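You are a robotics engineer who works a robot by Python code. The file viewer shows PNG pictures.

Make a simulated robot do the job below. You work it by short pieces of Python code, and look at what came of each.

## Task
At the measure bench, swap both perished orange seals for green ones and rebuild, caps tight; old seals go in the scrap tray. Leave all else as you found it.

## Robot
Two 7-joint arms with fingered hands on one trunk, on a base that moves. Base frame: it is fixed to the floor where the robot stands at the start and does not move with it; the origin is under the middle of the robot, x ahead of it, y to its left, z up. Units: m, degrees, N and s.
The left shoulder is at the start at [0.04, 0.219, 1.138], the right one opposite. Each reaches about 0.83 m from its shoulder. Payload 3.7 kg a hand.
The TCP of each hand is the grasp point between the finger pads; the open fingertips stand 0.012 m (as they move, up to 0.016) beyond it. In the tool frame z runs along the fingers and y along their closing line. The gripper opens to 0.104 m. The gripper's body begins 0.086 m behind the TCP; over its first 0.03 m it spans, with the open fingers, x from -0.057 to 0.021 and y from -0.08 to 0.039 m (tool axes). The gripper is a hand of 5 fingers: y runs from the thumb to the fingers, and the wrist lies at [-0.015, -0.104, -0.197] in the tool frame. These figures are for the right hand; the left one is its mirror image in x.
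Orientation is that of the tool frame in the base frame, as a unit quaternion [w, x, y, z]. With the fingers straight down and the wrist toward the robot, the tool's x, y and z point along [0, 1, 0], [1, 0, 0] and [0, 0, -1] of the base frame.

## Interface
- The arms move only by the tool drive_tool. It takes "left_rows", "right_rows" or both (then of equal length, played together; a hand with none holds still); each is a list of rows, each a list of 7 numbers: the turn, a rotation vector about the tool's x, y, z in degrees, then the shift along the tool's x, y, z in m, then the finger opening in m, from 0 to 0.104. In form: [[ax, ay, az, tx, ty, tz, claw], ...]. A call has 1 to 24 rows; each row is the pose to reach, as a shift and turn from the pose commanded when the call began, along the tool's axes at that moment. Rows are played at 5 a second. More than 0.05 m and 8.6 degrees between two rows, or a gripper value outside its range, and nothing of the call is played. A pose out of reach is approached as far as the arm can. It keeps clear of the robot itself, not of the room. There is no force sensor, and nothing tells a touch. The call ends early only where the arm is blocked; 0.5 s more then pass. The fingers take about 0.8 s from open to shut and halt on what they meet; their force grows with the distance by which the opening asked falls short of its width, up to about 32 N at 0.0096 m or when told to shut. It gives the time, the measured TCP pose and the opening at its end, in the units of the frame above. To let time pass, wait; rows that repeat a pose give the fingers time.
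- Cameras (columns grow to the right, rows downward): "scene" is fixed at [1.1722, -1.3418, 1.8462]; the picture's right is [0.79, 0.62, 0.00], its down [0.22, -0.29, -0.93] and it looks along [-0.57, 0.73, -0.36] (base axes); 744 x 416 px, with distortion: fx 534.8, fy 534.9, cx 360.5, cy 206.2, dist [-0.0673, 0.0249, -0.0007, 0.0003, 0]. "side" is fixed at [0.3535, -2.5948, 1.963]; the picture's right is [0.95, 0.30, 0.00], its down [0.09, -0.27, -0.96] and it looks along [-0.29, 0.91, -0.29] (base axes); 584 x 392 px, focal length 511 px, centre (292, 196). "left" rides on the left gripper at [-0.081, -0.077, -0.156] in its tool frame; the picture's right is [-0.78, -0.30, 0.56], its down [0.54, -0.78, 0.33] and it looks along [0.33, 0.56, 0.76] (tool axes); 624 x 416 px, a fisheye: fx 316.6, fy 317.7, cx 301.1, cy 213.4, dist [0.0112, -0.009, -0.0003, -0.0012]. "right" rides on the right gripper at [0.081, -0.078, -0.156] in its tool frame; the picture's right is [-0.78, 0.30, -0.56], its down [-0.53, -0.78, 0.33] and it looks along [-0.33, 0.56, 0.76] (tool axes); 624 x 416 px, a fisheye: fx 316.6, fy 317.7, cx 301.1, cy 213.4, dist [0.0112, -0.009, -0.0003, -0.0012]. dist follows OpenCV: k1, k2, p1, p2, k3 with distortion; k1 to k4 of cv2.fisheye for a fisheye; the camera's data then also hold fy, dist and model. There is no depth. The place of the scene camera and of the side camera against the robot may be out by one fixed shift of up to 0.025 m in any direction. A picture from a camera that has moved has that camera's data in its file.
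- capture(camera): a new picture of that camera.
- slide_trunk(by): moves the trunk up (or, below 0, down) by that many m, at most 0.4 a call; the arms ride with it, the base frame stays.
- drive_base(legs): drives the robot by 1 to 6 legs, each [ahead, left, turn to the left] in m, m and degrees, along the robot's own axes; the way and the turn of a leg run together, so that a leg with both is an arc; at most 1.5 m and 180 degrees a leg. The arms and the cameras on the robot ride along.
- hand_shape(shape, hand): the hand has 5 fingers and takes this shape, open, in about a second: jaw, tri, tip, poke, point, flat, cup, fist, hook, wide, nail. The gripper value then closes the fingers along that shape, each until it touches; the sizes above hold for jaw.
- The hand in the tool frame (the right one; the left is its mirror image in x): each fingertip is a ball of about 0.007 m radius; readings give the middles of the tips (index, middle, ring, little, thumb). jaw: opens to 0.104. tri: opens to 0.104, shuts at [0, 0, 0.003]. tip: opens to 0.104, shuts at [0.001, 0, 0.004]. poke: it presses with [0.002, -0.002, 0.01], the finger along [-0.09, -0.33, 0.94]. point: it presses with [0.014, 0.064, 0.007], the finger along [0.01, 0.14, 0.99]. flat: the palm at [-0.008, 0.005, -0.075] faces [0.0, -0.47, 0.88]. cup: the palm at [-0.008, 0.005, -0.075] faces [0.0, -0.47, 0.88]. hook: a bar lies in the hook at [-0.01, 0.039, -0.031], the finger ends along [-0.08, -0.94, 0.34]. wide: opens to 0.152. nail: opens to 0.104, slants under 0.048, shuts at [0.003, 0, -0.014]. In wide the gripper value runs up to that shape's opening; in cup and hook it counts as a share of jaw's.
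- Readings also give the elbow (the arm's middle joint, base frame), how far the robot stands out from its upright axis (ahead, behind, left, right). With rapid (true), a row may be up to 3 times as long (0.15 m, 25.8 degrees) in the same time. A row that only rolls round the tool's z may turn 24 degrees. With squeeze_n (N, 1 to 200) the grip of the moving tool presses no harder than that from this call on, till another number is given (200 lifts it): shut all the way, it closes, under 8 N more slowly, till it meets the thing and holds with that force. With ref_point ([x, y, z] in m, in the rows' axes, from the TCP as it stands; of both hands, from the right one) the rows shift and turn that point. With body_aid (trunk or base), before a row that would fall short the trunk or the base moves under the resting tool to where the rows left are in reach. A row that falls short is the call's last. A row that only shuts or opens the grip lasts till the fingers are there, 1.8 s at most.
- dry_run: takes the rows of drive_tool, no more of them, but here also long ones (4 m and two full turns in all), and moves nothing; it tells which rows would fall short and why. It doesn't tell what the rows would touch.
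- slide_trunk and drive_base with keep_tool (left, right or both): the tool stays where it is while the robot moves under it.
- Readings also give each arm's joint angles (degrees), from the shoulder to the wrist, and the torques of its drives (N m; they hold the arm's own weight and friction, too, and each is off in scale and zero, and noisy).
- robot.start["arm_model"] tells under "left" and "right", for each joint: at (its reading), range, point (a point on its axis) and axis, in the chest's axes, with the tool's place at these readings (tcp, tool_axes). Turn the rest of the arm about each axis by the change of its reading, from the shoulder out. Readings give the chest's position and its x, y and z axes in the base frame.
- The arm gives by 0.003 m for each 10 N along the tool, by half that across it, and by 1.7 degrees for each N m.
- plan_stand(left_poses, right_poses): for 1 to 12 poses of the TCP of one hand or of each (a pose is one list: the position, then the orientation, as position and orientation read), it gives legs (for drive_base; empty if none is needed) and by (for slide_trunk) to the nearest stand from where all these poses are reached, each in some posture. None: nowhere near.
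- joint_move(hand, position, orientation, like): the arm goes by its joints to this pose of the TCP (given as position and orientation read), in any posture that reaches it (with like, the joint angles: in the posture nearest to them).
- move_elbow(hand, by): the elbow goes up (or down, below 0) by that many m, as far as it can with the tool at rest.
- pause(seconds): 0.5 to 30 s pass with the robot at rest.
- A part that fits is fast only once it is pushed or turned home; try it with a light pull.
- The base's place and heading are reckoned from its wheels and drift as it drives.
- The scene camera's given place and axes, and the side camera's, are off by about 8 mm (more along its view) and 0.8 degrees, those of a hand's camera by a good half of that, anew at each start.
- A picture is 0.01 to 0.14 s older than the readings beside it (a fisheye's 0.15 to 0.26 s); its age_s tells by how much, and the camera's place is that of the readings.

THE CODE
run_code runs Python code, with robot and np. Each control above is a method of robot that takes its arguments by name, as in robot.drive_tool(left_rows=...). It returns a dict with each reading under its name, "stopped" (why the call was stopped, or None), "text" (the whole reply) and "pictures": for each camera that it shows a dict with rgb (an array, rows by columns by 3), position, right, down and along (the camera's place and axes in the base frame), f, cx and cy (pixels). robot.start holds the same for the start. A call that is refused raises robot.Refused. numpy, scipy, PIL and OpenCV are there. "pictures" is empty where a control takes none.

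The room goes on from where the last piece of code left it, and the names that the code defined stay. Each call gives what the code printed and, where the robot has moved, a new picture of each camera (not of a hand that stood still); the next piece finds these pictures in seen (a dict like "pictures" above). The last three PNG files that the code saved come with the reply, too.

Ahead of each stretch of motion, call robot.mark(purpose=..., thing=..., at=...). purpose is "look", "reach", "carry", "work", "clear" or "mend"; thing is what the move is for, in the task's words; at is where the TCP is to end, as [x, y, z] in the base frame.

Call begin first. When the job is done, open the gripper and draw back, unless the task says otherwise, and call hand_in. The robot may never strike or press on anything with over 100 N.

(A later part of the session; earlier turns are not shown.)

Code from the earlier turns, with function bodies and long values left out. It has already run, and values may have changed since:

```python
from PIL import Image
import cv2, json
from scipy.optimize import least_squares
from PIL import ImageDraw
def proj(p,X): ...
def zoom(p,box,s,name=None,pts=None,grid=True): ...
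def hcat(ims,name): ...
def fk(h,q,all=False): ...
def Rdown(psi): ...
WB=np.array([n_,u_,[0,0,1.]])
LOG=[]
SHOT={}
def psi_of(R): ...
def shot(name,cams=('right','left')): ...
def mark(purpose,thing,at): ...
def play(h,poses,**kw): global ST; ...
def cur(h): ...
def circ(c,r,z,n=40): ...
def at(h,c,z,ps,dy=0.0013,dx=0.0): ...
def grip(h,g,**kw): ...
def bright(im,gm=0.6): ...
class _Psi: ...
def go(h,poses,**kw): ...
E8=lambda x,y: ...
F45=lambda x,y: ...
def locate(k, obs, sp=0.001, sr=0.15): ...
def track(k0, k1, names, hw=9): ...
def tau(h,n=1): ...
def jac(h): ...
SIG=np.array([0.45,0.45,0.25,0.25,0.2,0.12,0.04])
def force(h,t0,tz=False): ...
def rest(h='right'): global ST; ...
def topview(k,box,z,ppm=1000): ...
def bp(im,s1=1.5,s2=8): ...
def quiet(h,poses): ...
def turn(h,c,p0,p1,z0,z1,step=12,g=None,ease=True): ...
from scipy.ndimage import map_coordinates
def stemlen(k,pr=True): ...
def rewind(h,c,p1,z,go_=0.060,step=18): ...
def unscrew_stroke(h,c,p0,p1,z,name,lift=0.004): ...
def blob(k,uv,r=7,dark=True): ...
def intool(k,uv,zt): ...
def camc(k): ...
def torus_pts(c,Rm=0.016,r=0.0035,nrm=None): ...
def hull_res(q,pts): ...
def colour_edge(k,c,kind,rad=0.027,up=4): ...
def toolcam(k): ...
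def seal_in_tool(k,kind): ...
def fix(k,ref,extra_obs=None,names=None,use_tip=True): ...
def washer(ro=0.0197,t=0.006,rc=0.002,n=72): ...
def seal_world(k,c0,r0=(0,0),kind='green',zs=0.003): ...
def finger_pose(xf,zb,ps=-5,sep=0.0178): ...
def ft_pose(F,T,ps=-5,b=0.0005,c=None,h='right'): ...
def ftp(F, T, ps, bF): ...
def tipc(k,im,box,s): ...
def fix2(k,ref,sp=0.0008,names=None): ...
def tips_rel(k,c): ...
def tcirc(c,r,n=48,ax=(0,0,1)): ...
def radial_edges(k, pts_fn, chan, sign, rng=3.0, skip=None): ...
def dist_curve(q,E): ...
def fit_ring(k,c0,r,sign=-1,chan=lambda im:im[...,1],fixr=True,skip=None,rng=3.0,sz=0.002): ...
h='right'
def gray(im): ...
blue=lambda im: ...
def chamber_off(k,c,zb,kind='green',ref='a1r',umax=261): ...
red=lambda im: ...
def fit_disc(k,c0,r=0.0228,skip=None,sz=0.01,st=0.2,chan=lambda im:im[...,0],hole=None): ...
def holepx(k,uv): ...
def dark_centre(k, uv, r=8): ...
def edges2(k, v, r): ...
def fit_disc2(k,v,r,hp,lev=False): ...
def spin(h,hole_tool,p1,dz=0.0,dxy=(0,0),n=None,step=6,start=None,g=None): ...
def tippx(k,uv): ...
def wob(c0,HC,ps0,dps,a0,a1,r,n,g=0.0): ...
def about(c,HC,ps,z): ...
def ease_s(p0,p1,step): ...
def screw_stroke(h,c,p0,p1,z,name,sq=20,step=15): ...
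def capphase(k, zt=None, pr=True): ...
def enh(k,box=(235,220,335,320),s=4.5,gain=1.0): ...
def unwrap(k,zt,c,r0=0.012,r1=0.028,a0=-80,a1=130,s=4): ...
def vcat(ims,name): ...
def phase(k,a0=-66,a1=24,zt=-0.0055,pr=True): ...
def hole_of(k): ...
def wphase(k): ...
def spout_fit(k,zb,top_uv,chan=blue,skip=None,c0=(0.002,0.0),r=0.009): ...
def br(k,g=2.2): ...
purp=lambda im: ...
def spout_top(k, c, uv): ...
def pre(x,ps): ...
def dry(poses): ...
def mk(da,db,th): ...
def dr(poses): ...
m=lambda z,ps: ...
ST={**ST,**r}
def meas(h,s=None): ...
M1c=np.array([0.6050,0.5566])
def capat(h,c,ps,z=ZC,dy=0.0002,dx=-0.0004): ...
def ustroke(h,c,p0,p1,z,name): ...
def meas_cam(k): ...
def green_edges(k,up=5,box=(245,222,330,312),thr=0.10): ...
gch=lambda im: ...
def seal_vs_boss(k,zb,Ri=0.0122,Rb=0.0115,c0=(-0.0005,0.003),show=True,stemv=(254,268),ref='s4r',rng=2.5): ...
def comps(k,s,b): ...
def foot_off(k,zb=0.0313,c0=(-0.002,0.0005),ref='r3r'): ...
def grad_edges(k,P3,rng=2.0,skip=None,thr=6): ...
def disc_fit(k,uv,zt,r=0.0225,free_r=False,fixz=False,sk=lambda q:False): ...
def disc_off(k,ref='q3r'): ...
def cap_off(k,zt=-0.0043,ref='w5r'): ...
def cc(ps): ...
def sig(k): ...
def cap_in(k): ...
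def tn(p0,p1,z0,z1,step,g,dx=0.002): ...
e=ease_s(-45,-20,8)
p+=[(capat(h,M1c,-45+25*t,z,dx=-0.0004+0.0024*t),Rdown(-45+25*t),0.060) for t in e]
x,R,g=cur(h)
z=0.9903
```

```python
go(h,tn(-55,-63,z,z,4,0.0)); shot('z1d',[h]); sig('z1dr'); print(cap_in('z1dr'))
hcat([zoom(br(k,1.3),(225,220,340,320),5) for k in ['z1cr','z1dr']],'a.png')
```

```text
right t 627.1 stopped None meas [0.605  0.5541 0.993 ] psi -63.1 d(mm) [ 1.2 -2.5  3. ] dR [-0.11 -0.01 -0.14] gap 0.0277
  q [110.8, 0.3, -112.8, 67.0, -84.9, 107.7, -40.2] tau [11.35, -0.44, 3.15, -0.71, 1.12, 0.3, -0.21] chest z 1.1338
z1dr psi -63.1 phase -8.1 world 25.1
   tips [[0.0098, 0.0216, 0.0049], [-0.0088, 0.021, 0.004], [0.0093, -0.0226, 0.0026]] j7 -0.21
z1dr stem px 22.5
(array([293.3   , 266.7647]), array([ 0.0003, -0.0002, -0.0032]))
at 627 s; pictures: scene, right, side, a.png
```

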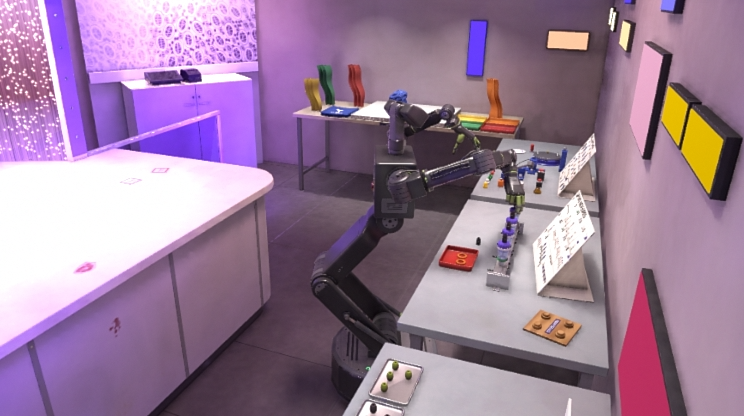

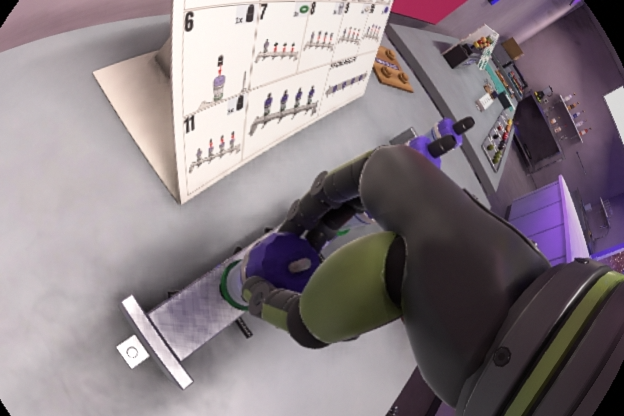

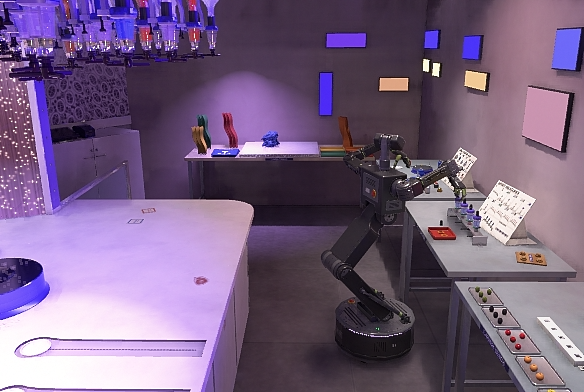

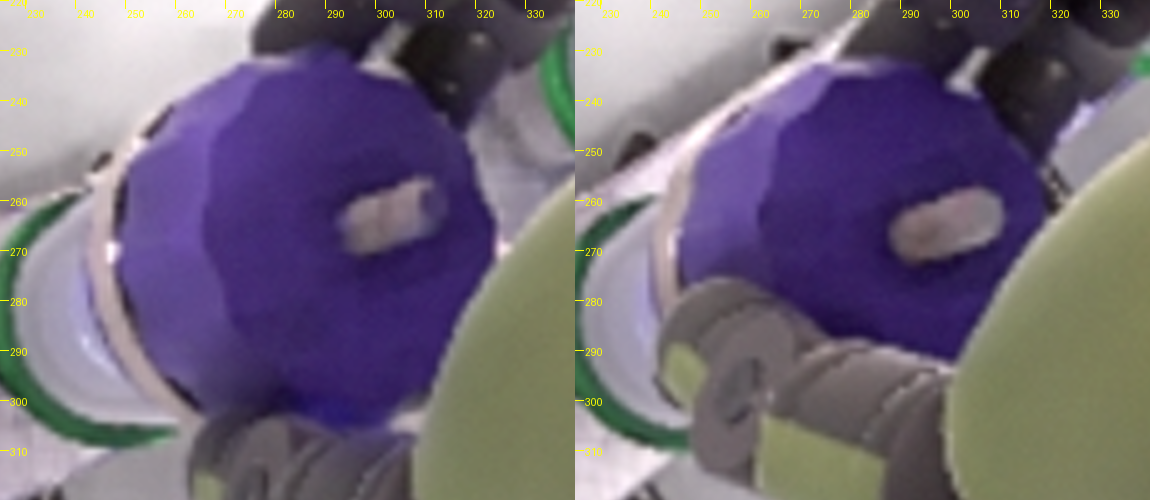

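```python
mark('clear','cap of measure 1',[0.605,0.5566,0.990])
x,R,g=cur(h); play(h,[(x,R,0.044),(x,R,0.060),(x,R,0.060)]); shot('z2',[h]); sig('z2r'); print(cap_in('z2r'))
hcat([zoom(br(k,1.3),(225,220,340,320),5) for k in ['o1r','z1cr','z2r']],'a.png')
for (hh,c,m,t) in LOG:
    d=psi_of(m[1])-psi_of(c[1])
    if hh=='right' and abs(d)>0.45 and 0.98<m[0][2]<1.0: print(round(t,1),'M1' if c[0][1]>0.5 else 'M3',round(psi_of(c[1])),'dpsi %.2f'%d,((m[0]-c[0])*1000).round(1))
```

```text
right t 628.8 stopped None meas [0.6013 0.5544 0.9899] psi -63.2 d(mm) [-2.4 -2.1 -0.1] dR [-0.24  0.1  -0.18] gap 0.0594
  q [110.6, 0.3, -112.9, 67.3, -84.8, 107.7, -39.8] tau [13.53, 1.75, 2.79, -1.84, -0.77, 0.62, 0.03] chest z 1.1326
z2r psi -63.2 phase -0.8 world 2.4
   tips [[0.009, 0.0371, 0.0037], [-0.0096, 0.0367, 0.0036], [0.0004, -0.0376, 0.0031]] j7 0.03
z2r stem px 19.8
(array([294.3   , 262.1791]), array([ 0.0022,  0.001 , -0.0063]))
51.4 M3 -133 dpsi -0.45 [ 0.9  0.3 -0.5]
75.9 M3 45 dpsi 0.71 [-1.   1.7 -3.6]
318.7 M3 -43 dpsi 0.61 [-0.  -2.   0.4]
324.1 M3 -75 dpsi 0.55 [ 1.6 -0.4 -0.4]
371.5 M1 -89 dpsi -0.75 [-0.5 -3.   0.3]
609.6 M1 -85 dpsi 0.48 [ 1.9 -3.6  2.1]
617.4 M1 -45 dpsi 0.64 [1.3 0.4 1.5]
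624.3 M1 -45 dpsi 0.80 [ 1.6 -1.  -1.6]
625.8 M1 -55 dpsi 1.71 [ 0.6 -0.7 -1.9]
at 629 s; pictures: scene, right, side, a.png
```

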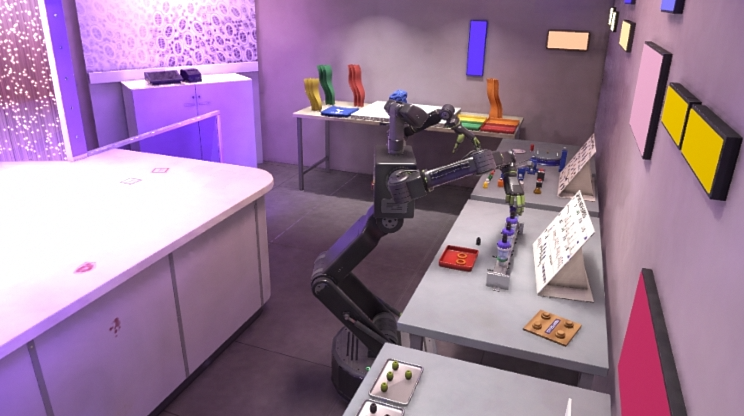

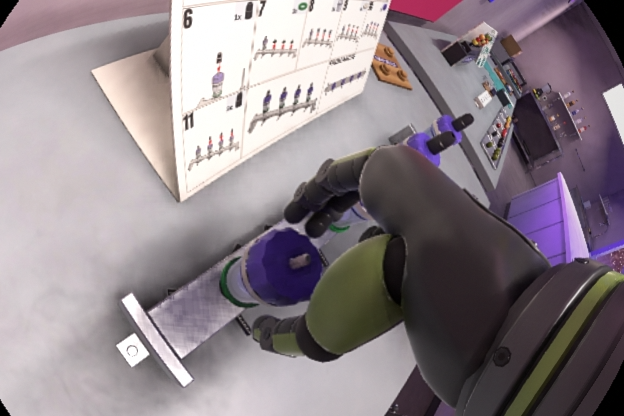

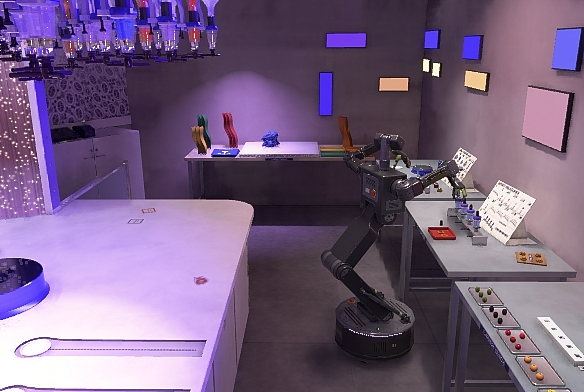

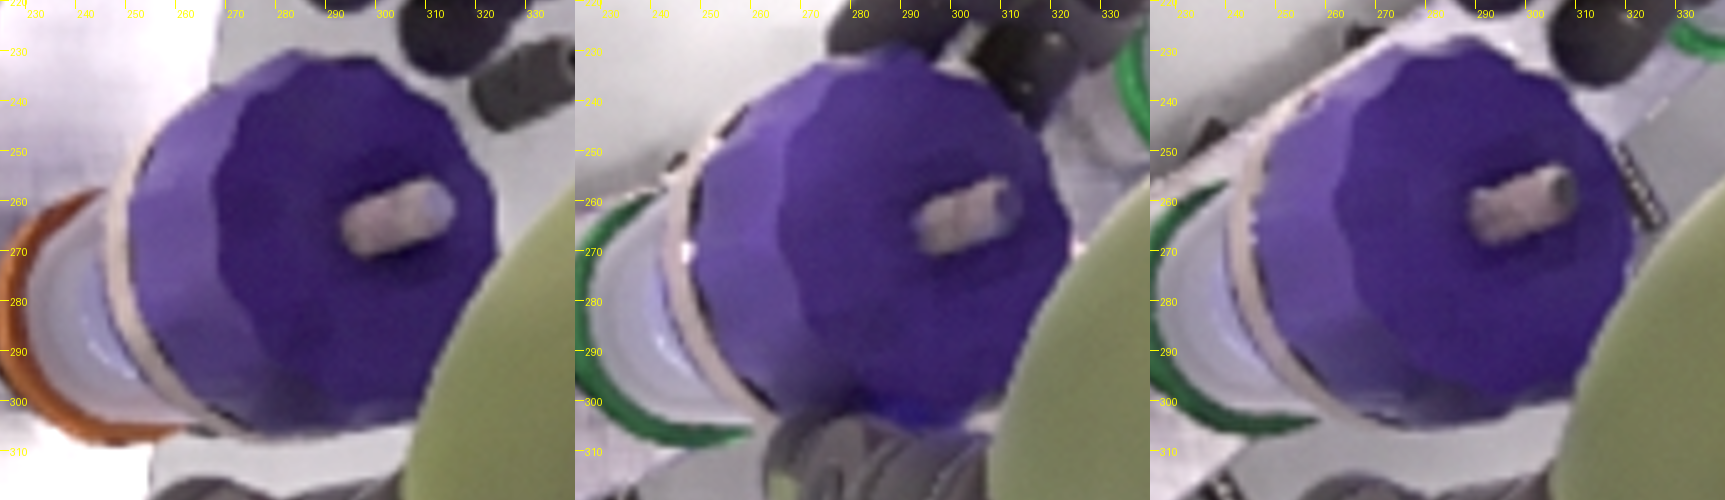

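```python
mark('work','check that the cap of measure 1 is tight',[0.605,0.5566,0.990])
x,R,g=cur(h); xn=x+R[:,0]*0.0012+R[:,1]*0.0008+[0,0,0.0004]
play(h,[(xn,R,0.054)]); grip(h,0.0,squeeze_n=20); shot('z3a',[h]); sig('z3ar'); c=cap_in('z3ar'); print(c)
go(h,spin(h,(0.0005,0.0),-83,n=5)); shot('z3b',[h]); sig('z3br'); print(cap_in('z3br'))
hcat([zoom(br(k,1.3),(225,220,340,320),5) for k in ['z2r','z3ar','z3br']],'a.png')
```

```text
right t 629.5 stopped None meas [0.6037 0.5562 0.9905] psi -63.1 d(mm) [-1.4 -0.2  0.1] dR [-0.13  0.22 -0.14] gap 0.048
  q [110.5, 0.2, -113.0, 66.8, -84.9, 107.6, -40.2] tau [13.66, 3.01, 2.48, -2.03, -1.19, 0.95, 0.09] chest z 1.1326
right t 631.0 stopped None meas [0.6063 0.5551 0.9926] psi -63.3 d(mm) [ 1.2 -1.3  2.2] dR [ 0.    0.   -0.29] gap 0.0318
  q [110.7, 0.2, -112.9, 66.6, -85.0, 107.6, -40.3] tau [11.45, 1.46, 2.65, -0.67, 0.88, 0.83, -0.24] chest z 1.1328
  tips [[0.0082, 0.0201, 0.003], [-0.0086, 0.0217, 0.0041], [0.0036, -0.0244, 0.0024]]
z3ar psi -63.3 phase -0.2 world 3.1
   tips [[0.0082, 0.0201, 0.003], [-0.0086, 0.0217, 0.0041], [0.0036, -0.0244, 0.0024]] j7 -0.24
z3ar stem px 17.6
(array([296.3   , 267.8793]), array([-0.0016, -0.0001, -0.0036]))
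right t 632.5 stopped None meas [0.6082 0.5547 0.9931] psi -83.0 d(mm) [ 3.1 -1.8  2.7] dR [-0.03 -0.34  0.01] gap 0.0252
  q [107.6, -4.5, -113.2, 52.4, -78.9, 115.0, -30.1] tau [11.46, -1.28, 2.93, -0.27, 2.29, 0.8, -0.3] chest z 1.133
z3br psi -83.0 phase -9.6 world 13.4
   tips [[0.0092, 0.0175, 0.0034], [-0.0097, 0.0209, 0.0051], [0.0016, -0.0259, 0.0022]] j7 -0.3
z3br stem px 17.2
(array([295.3   , 271.4483]), array([-0.002 , -0.0021, -0.0031]))
at 633 s; pictures: scene, right, side, a.png
```

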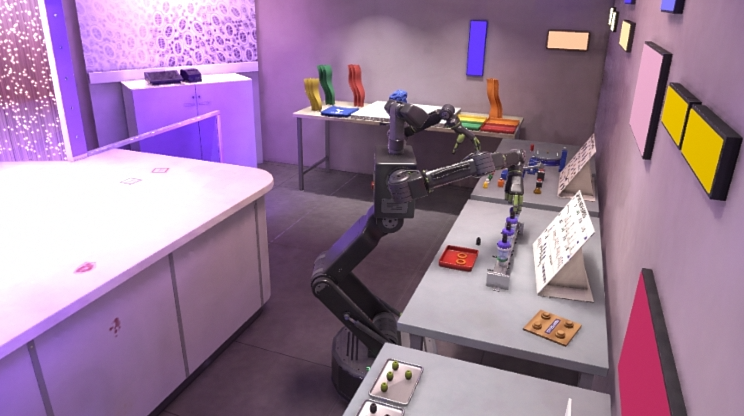

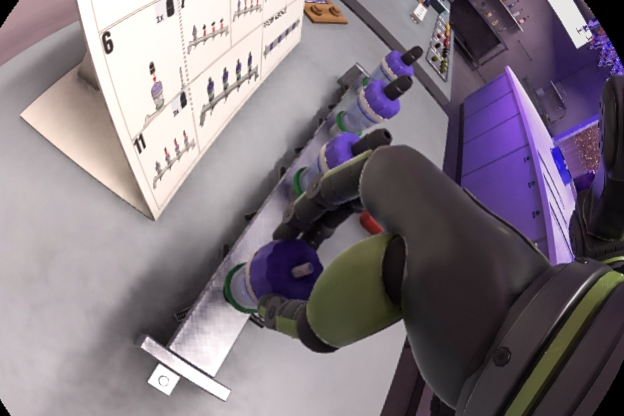

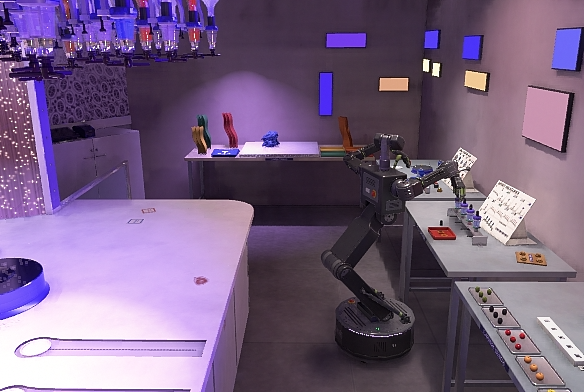

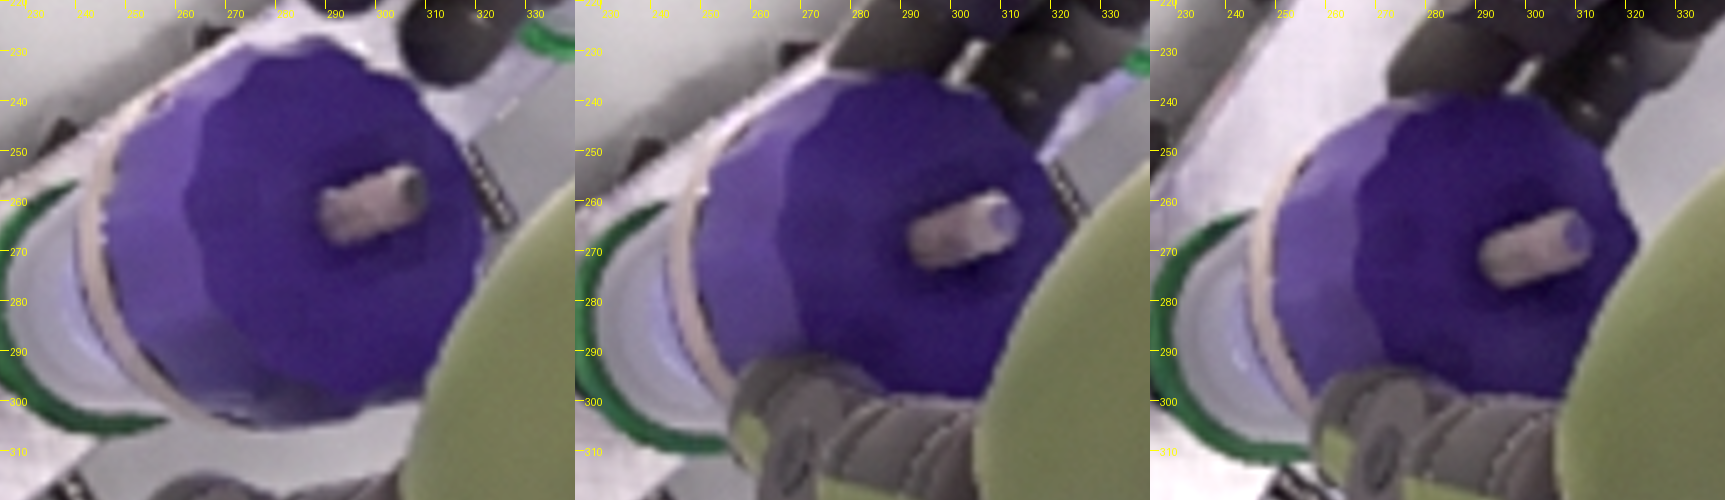

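```python
x,R,g=cur(h); play(h,[(x,R,0.044),(x,R,0.060),(x,R,0.060)]); shot('z3c',[h]); sig('z3cr'); print(cap_in('z3cr'))
hcat([zoom(br(k,1.3),(225,220,340,320),5) for k in ['o1r','z3br','z3cr']],'a.png')
```

```text
right t 634.3 stopped None meas [0.6037 0.555  0.9912] psi -82.9 d(mm) [-1.4 -1.5  0.8] dR [-0.32  0.26  0.12] gap 0.0589
  q [107.3, -4.7, -113.2, 52.5, -78.6, 115.0, -29.9] tau [14.41, 2.47, 2.29, -1.74, -0.58, 0.69, 0.03] chest z 1.133
z3cr psi -82.9 phase -5.3 world 17.6
   tips [[0.0096, 0.0368, 0.0039], [-0.0086, 0.037, 0.0042], [-0.0001, -0.0382, 0.0031]] j7 0.03
z3cr stem px 22.3
(array([295.3, 265.2]), array([ 0.0003,  0.0004, -0.005 ]))
at 634 s; pictures: scene, right, side, a.png
```

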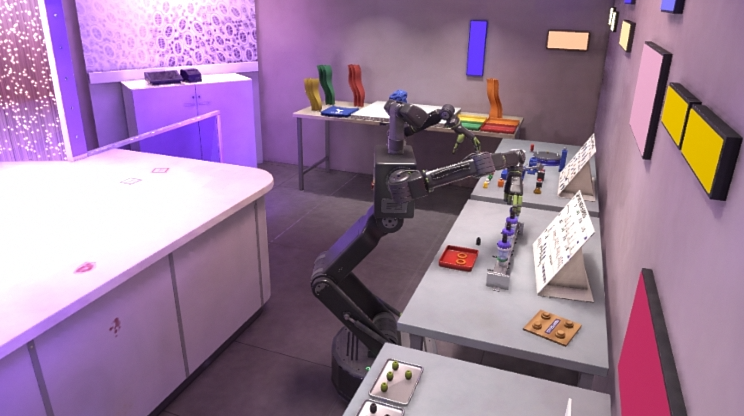

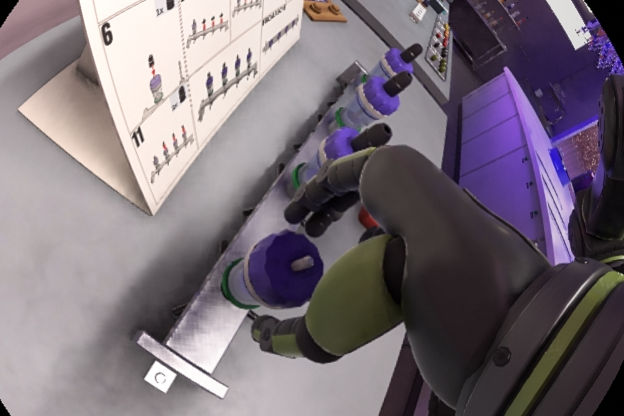

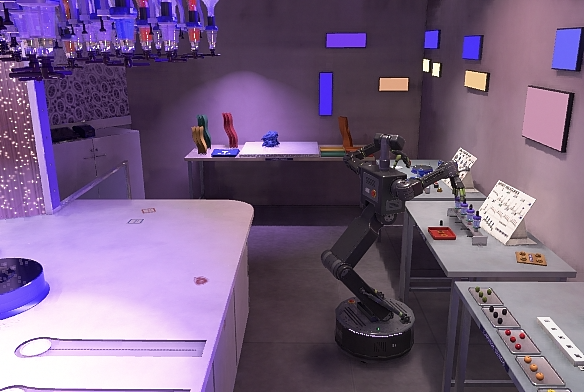

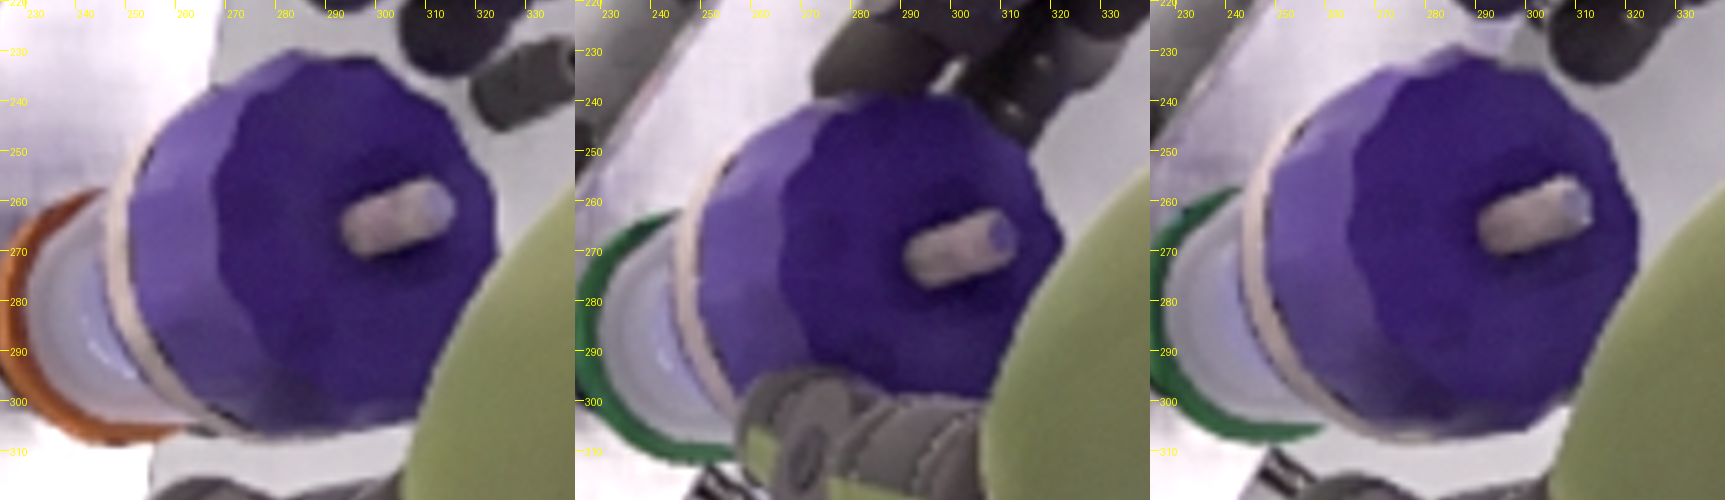

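```python
def polar(k,ztop=0.9962,r0=0.015,r1=0.027,s=2):
    q,c=cap_in(k); p=toolcam(k); ps=psi_of(SHOT[k]['meas'][1])
    A=np.arange(0,360,1/s); Rr=np.linspace(r1,r0,60)
    # world azimuth A -> tool axes
    Rm=Rdown(ps); W=np.stack([np.cos(np.radians(A)),np.sin(np.radians(A)),0*A],-1)@Rm
    X=c+Rr[:,None,None]*W[None]
    uv=proj(p,X).astype(np.float32); im=cv2.remap(SHOT[k]['rgb'],uv[...,0],uv[...,1],cv2.INTER_CUBIC)
    im=(np.clip(im/255.*1.5,0,1)**0.75*255).astype(np.uint8)
    I=Image.fromarray(im).resize((1800,100),Image.BICUBIC); d=ImageDraw.Draw(I)
    for a in range(0,360,30): d.line([(a*5,0),(a*5,100)],fill='yellow')
    d.text((4,86),'%s psi %.0f'%(k,ps),fill='white'); return I
vcat([polar(k) for k in ['o1r','y7br','y8ar','y8br','y8cr','y8dr','y8er','y9or','y9br','z1or','z1br','z1cr','z1dr','z2r','z3ar','z3br','z3cr']],'a.png')
```

```text
at 634 s; pictures: a.png
```

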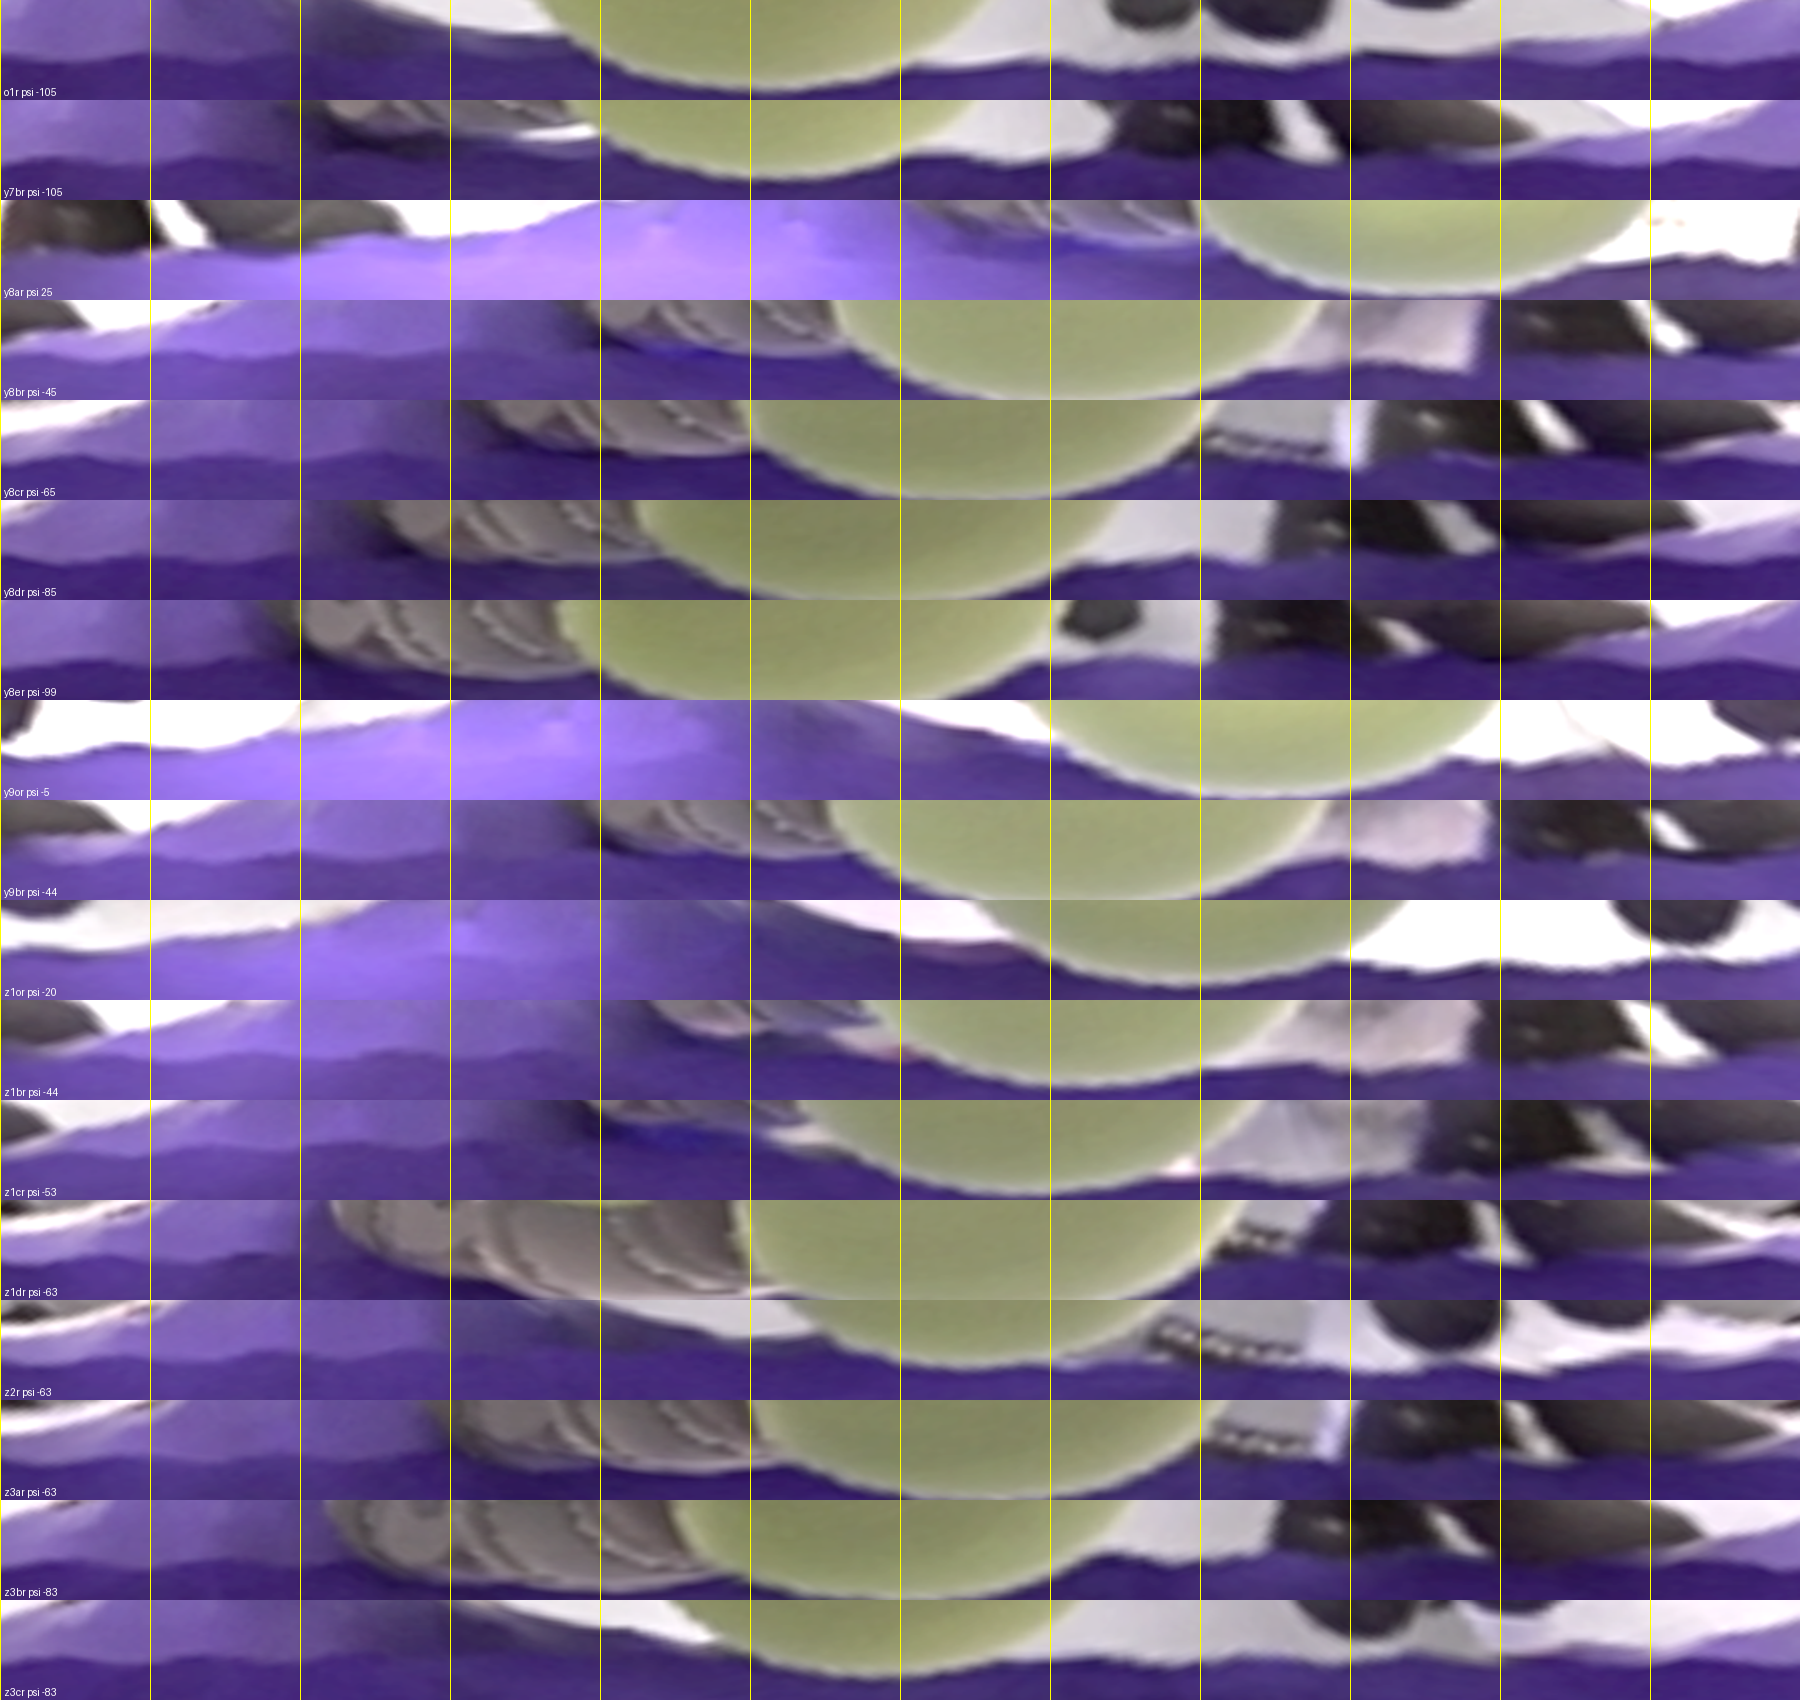

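```python
def jq(q):
    x,R,pts,axs=fk(h,q,True); C=WB@np.array(ST['chest axes']).T
    return np.r_[C@np.cross(axs,x-pts).T,C@axs.T]
free=[([110.6,0.3,-112.9,67.3,-84.8,107.7,-39.8],[13.53,1.75,2.79,-1.84,-0.77,0.62,0.03]),
([107.3,-4.7,-113.2,52.5,-78.6,115.0,-29.9],[14.41,2.47,2.29,-1.74,-0.58,0.69,0.03]),
([115.2,12.5,-113.0,91.3,-99.6,88.0,-65.6],[12.65,1.7,3.41,-1.98,-1.12,0.35,0.07]),
([116.2,16.9,-113.3,96.3,-103.4,79.7,-76.8],[12.91,1.46,3.8,-1.9,-1.05,0.23,0.08]),
([113.9,-0.1,-119.5,71.7,-82.6,99.1,-44.3],[13.71,2.78,2.58,-2.05,-0.84,0.6,0.03])]
def base(q):
    ps=[f[0][6] for f in free]; o=np.argsort(ps); return np.array([np.interp(q[6],np.array(ps)[o],np.array([f[1][j] for f in free])[o]) for j in range(7)])
L={'y8b':([115.0,3.9,-116.1,77.8,-88.1,97.5,-50.7],[13.52,2.17,3.15,-1.47,-0.46,0.53,0.03]),
'y8c':([112.0,-1.2,-116.3,65.2,-81.3,106.1,-40.0],[13.54,1.92,2.89,-1.58,-0.23,0.53,0.14]),
'y8d':([107.6,-5.8,-115.0,50.2,-76.9,115.1,-29.9],[13.67,-0.25,3.06,-1.53,1.13,0.54,0.05]),
'y9b':([113.3,4.8,-113.4,78.4,-91.0,99.1,-50.5],[11.96,1.47,2.63,-0.86,1.49,1.31,-0.03]),
'z1a':([115.2,12.5,-113.0,91.2,-99.5,88.1,-65.7],[13.11,1.36,3.96,-1.58,-0.85,0.14,0.05]),
'z1b':([113.1,5.2,-113.0,79.2,-91.5,99.5,-50.4],[13.94,1.94,3.82,-1.34,0.47,0.93,0.35]),
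'z1c':([111.9,2.6,-113.0,73.3,-88.2,103.7,-45.3],[13.94,0.55,3.78,-1.88,0.58,0.79,0.6]),
'z1d':([110.8,0.3,-112.8,67.0,-84.9,107.7,-40.2],[11.35,-0.44,3.15,-0.71,1.12,0.3,-0.21]),
'z3a':([110.7,0.2,-112.9,66.6,-85.0,107.6,-40.3],[11.45,1.46,2.65,-0.67,0.88,0.83,-0.24]),
'z3b':([107.6,-4.5,-113.2,52.4,-78.9,115.0,-30.1],[11.46,-1.28,2.93,-0.27,2.29,0.8,-0.3])}
for k,(q,t) in L.items():
    J=jq(q); A=-J.T/SIG[:,None]; b=(np.array(t)-base(q))/SIG
    Ar=np.r_[A,np.diag([0,0,0,1/0.1,1/0.1,0])]; w=np.linalg.lstsq(Ar,np.r_[b,np.zeros(6)],rcond=None)[0]; C=np.linalg.inv(Ar.T@Ar)
    print(k,'F',w[:3].round(1),'M',w[3:].round(2),'sd Mz %.2f'%np.sqrt(C[5,5]))
print(jq(L['z1b'][0])[:,6].round(3))
```

```text
y8b F [ 2.  -0.1 -0.2] M [-0.02  0.    0.05] sd Mz 0.08
y8c F [ 1.1 -0.5  0.5] M [-0.04 -0.02  0.2 ] sd Mz 0.08
y8d F [ 4.4 -3.2  1. ] M [-0.01 -0.09  0.36] sd Mz 0.08
y9b F [7.5 2.6 1.2] M [-0.01 -0.13  0.38] sd Mz 0.08
z1a F [ 1.5 -0.6 -0.8] M [-0.02 -0.01 -0.03] sd Mz 0.07
z1b F [ 5.8 -0.2 -2. ] M [-0.04 -0.04  0.61] sd Mz 0.08
z1c F [ 5.6 -2.7 -1.3] M [ 0.04 -0.01  0.94] sd Mz 0.08
z1d F [ 5.1 -1.5  3.7] M [-0.02 -0.1   0.05] sd Mz 0.08
z3a F [4.7 1.4 3.2] M [-0.06 -0.11 -0.01] sd Mz 0.08
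z3b F [ 8.8 -1.8  4.5] M [-0.03 -0.13  0.18] sd Mz 0.08
[ 0.033  0.017  0.009  0.434 -0.421 -0.796]
at 634 s; pictures: none, as the robot has not moved
```

```python
from scipy.spatial import ConvexHull
def stem_fit(k):
    q,c=cap_in(k); p=toolcam(k); im=SHOT[k]['rgb'].astype(float); G=im[...,1]
    zt=SHOT[k]['meas'][0][2]-1.0095
    def sil(v):
        P=np.r_[proj(p,tcirc([v[0],v[1],zt+v[2]],v[3],40)),proj(p,tcirc([v[0],v[1],zt+0.0005],v[3],40)),proj(p,tcirc([v[0],v[1],zt],v[3]-0.0005,40))]
        return P[ConvexHull(P).vertices]
    v=np.array([c[0],c[1],0.0135,0.003])
    for it in range(4):
        H=sil(v); H=np.r_[H,H[:1]]; sl=np.r_[0,np.cumsum(np.linalg.norm(np.diff(H,axis=0),axis=1))]; s=np.linspace(0,sl[-1],70,endpoint=False)
        Q=np.c_[np.interp(s,sl,H[:,0]),np.interp(s,sl,H[:,1])]; E=[]; cen=Q.mean(0)
        for i in range(70):
            t=Q[(i+1)%70]-Q[i-1]; n=np.array([t[1],-t[0]]); n/=np.linalg.norm(n); n*=np.sign(n@(Q[i]-cen))
            rng=3.5 if it==0 else 1.6; u=np.arange(-rng,rng,0.05); P=Q[i]+u[:,None]*n
            d=-np.gradient(map_coordinates(G,[P[:,1],P[:,0]],order=3))*20; j=np.argmax(d)
            if 1<j<len(u)-2 and d[j]>5: E.append(P[j])
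        E=np.array(E)
        def f(v):
            H=sil(v); e=np.roll(H,-1,0)-H; n=np.c_[e[:,1],-e[:,0]]; n/=np.linalg.norm(n,axis=1)[:,None]
            return np.max(E@n.T-(H*n).sum(1),1)/0.2
        r=least_squares(f,v,loss='soft_l1',x_scale=0.001); v=r.x
    return v,np.median(abs(r.fun))*0.2
cnt={'y2r':172,'y3br':344,'y4br':516,'y5br':688,'y6br':860,'y7br':1027,'y8br':1095,'y8cr':1112,'y8dr':1127,'y8er':1139,'y9or':1139,'y9br':1157,'z1or':1157,'z1br':1169,'z1cr':1180,'z1dr':1185,'z2r':1185,'z3ar':1188,'z3br':1199,'z3cr':1202,'o1r':'orig','o2r':'orig','o3r':'orig-5','o4r':'-172','o5r':'-344','o6r':'-516','o7r':'-688','o9r':'-1032'}
for k,n in cnt.items():
    try: v,res=stem_fit(k); print(k,n,'psi %.0f out %.2f r %.2f res %.2f'%(psi_of(SHOT[k]['meas'][1]),v[2]*1000,v[3]*1000,res))
    except Exception as e: print(k,e)
for k in ['j8r','j9r','k1br','k2br','k3br','k4br','k53r','k6or','k60r','k61r','k70r','k71r','k8or','k8ar','k80r']+[k for k in SHOT if k[0] in 'ab' and 0.985<SHOT[k]['meas'][0][2]<0.997]:
    try: v,res=stem_fit(k); print('M3',k,'psi %.0f out %.2f r %.2f res %.2f'%(psi_of(SHOT[k]['meas'][1]),v[2]*1000,v[3]*1000,res))
    except Exception as e: print(k,e)
```

```text
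y2r 172 psi -105 out 11.32 r 3.02 res 0.20
y3br 344 psi -105 out 12.15 r 3.00 res 0.22
y4br 516 psi -105 out 11.12 r 3.09 res 0.16
y5br 688 psi -105 out 12.53 r 3.01 res 0.22
y6br 860 psi -105 out 12.83 r 3.09 res 0.15
y7br 1027 psi -105 out 13.39 r 3.05 res 0.10
y8br 1095 psi -45 out 13.30 r 3.08 res 0.20
y8cr 1112 psi -65 out 14.10 r 3.02 res 0.17
y8dr 1127 psi -85 out 13.73 r 3.15 res 0.15
y8er 1139 psi -99 out 13.40 r 3.08 res 0.18
y9or 1139 psi -5 out 13.84 r 3.07 res 0.15
y9br 1157 psi -44 out 13.53 r 3.07 res 0.17
z1or 1157 psi -20 out 12.67 r 3.03 res 0.20
z1br 1169 psi -44 out 12.92 r 3.04 res 0.23
z1cr 1180 psi -53 out 12.71 r 2.95 res 0.25
z1dr 1185 psi -63 out 14.16 r 3.05 res 0.18
z2r 1185 psi -63 out 12.94 r 3.01 res 0.20
z3ar 1188 psi -63 out 13.74 r 3.06 res 0.20
z3br 1199 psi -83 out 13.90 r 3.06 res 0.15
z3cr 1202 psi -83 out 14.48 r 3.00 res 0.17
o1r orig psi -105 out 13.49 r 3.05 res 0.20
o2r orig psi -105 out 13.65 r 3.05 res 0.15
o3r orig-5 psi -90 out 13.34 r 3.06 res 0.20
o4r -172 psi 67 out 14.78 r 2.43 res 0.34
o5r -344 psi 67 out 9.25 r 3.00 res 0.19
o6r -516 psi 67 out 10.73 r 2.92 res 0.20
o7r -688 psi 67 out 10.12 r 2.91 res 0.25
o9r -1032 psi 67 out 9.94 r 2.90 res 0.20
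M3 j8r psi 45 out 10.80 r 2.80 res 0.20
M3 j9r psi -133 out 10.14 r 3.03 res 0.15
M3 k1br psi -133 out 11.43 r 3.05 res 0.17
M3 k2br psi -133 out 12.06 r 2.99 res 0.20
M3 k3br psi -133 out 12.48 r 3.03 res 0.20
M3 k4br psi -133 out 13.16 r 2.97 res 0.15
M3 k53r psi -133 out 14.11 r 3.03 res 0.24
M3 k6or psi -133 out 12.87 r 3.06 res 0.20
M3 k60r psi -52 out 13.84 r 3.00 res 0.15
M3 k61r psi -72 out 13.40 r 3.05 res 0.15
M3 k70r psi -42 out 13.47 r 3.08 res 0.17
M3 k71r psi -55 out 13.17 r 3.09 res 0.22
M3 k8or psi -55 out 13.75 r 3.12 res 0.16
M3 k8ar psi -55 out 12.77 r 3.09 res 0.25
M3 k80r psi -74 out 12.74 r 3.07 res 0.20
M3 b1r psi -135 out 13.38 r 3.07 res 0.15
M3 b2r psi -135 out 13.89 r 3.04 res 0.20
M3 b3r psi -90 out 13.19 r 3.02 res 0.22
M3 b4r psi 45 out 12.31 r 2.51 res 0.35
M3 b5r psi 45 out 13.65 r 2.84 res 0.30
M3 b6r psi 45 out 12.49 r 2.78 res 0.33
M3 b7r psi 45 out 11.62 r 2.81 res 0.29
M3 b8r psi 45 out 12.00 r 2.73 res 0.31
at 634 s; pictures: none, as the robot has not moved
```

```python
for k in ['b1r','b2r','b3r','b4r','b5r','o1r','o2r','o3r','o4r','o5r','k4br','k5ar','k50r','k51r','k52r','k53r','k6or','k6ar','k60r','k61r','k61sr','k7ar','k70r','k71r','k8or','k8ar','k80r']:
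    pm,pc=psi_of(SHOT[k]['meas'][1]),psi_of(SHOT[k]['cmd'][1])
    try: w=(phase(k,pr=False)-pm-(15 if pm>-40 else 0))%30
    except Exception: w=np.nan
    print(k,'psi %.0f dpsi %.2f'%(pc,pm-pc),'thumb',(SHOT[k]['tips'][4,:2]*1000).round(1),'fingers x',(SHOT[k]['tips'][:2,0]*1000).round(1),'wph %.1f'%w)
vcat([polar(k) for k in ['b1r','b2r','b3r','k4br','k50r','k51r','k52r','k53r','k6or','k60r','k61r','k70r','k71r','k8or','k8ar','k80r']],'a.png')
```

```text
b1r psi -135 dpsi -0.21 thumb [ -0.9 -41. ] fingers x [ 8.9 -8.5] wph 1.8
b2r psi -135 dpsi -0.09 thumb [ -0.4 -25.7] fingers x [  9.6 -10.2] wph 1.2
b3r psi -90 dpsi -0.31 thumb [ -2.7 -27.6] fingers x [10.  -8.2] wph 9.7
b4r psi 45 dpsi 0.24 thumb [  1.  -27.5] fingers x [10.7 -8.2] wph 1.6
b5r psi 45 dpsi 0.38 thumb [  1.  -27.5] fingers x [10.7 -8.2] wph 0.7
o1r psi -105 dpsi -0.18 thumb [ -0.2 -37.5] fingers x [ 9.4 -8.2] wph 28.4
o2r psi -105 dpsi -0.06 thumb [  0.  -25.8] fingers x [ 9.7 -8.7] wph 28.3
o3r psi -89 dpsi -0.75 thumb [  4.6 -24.4] fingers x [ 9.5 -9.4] wph 22.9
o4r psi 67 dpsi 0.37 thumb [ -3.5 -23. ] fingers x [10.6 -8.5] wph 7.1
o5r psi 67 dpsi -0.20 thumb [ -0.6 -26.1] fingers x [ 8.8 -9.1] wph 13.1
k4br psi -133 dpsi 0.24 thumb [ -1.5 -26.1] fingers x [  9.4 -10.5] wph 14.5
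k5ar psi 45 dpsi -0.23 thumb [  0.8 -26.6] fingers x [  9.7 -10.1] wph 14.7
k50r psi 0 dpsi -0.07 thumb [ -1.7 -24.8] fingers x [  9.7 -10.1] wph 2.5
k51r psi -45 dpsi -0.22 thumb [ -0.8 -25.4] fingers x [  9.7 -10.3] wph 11.5
k52r psi -90 dpsi -0.19 thumb [ -0.8 -25.4] fingers x [  9.3 -10.3] wph 27.9
k53r psi -133 dpsi -0.09 thumb [ -4.6 -23.3] fingers x [ 8.9 -9.3] wph 7.1
k6or psi -133 dpsi -0.09 thumb [  0.7 -38.1] fingers x [ 9.2 -9.4] wph 5.7
k6ar psi -30 dpsi -0.30 thumb [ -0.8 -26.6] fingers x [ 9.3 -9. ] wph 19.5
k60r psi -52 dpsi 0.25 thumb [ -1.9 -26.3] fingers x [ 7.9 -9.8] wph 20.8
k61r psi -72 dpsi 0.20 thumb [ -3. -22.] fingers x [  7.3 -10. ] wph 18.3
k61sr psi -72 dpsi 0.20 thumb [ -3. -22.] fingers x [  7.3 -10. ] wph 18.4
k7ar psi 2 dpsi -0.01 thumb [ -1.1 -26.8] fingers x [  8.5 -11. ] wph 20.3
k70r psi -43 dpsi 0.61 thumb [ -8.1 -23.2] fingers x [ 9.3 -8.8] wph 18.8
k71r psi -55 dpsi -0.34 thumb [ -3.2 -22.8] fingers x [ 9.3 -9. ] wph 15.1
k8or psi -55 dpsi -0.08 thumb [  0.  -36.3] fingers x [ 8.5 -9. ] wph 13.8
k8ar psi -55 dpsi -0.08 thumb [ -0.2 -27.7] fingers x [ 9.2 -8.9] wph 13.4
k80r psi -75 dpsi 0.55 thumb [ -6.5 -26.8] fingers x [11.2 -7.4] wph 17.9
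at 634 s; pictures: a.png
```

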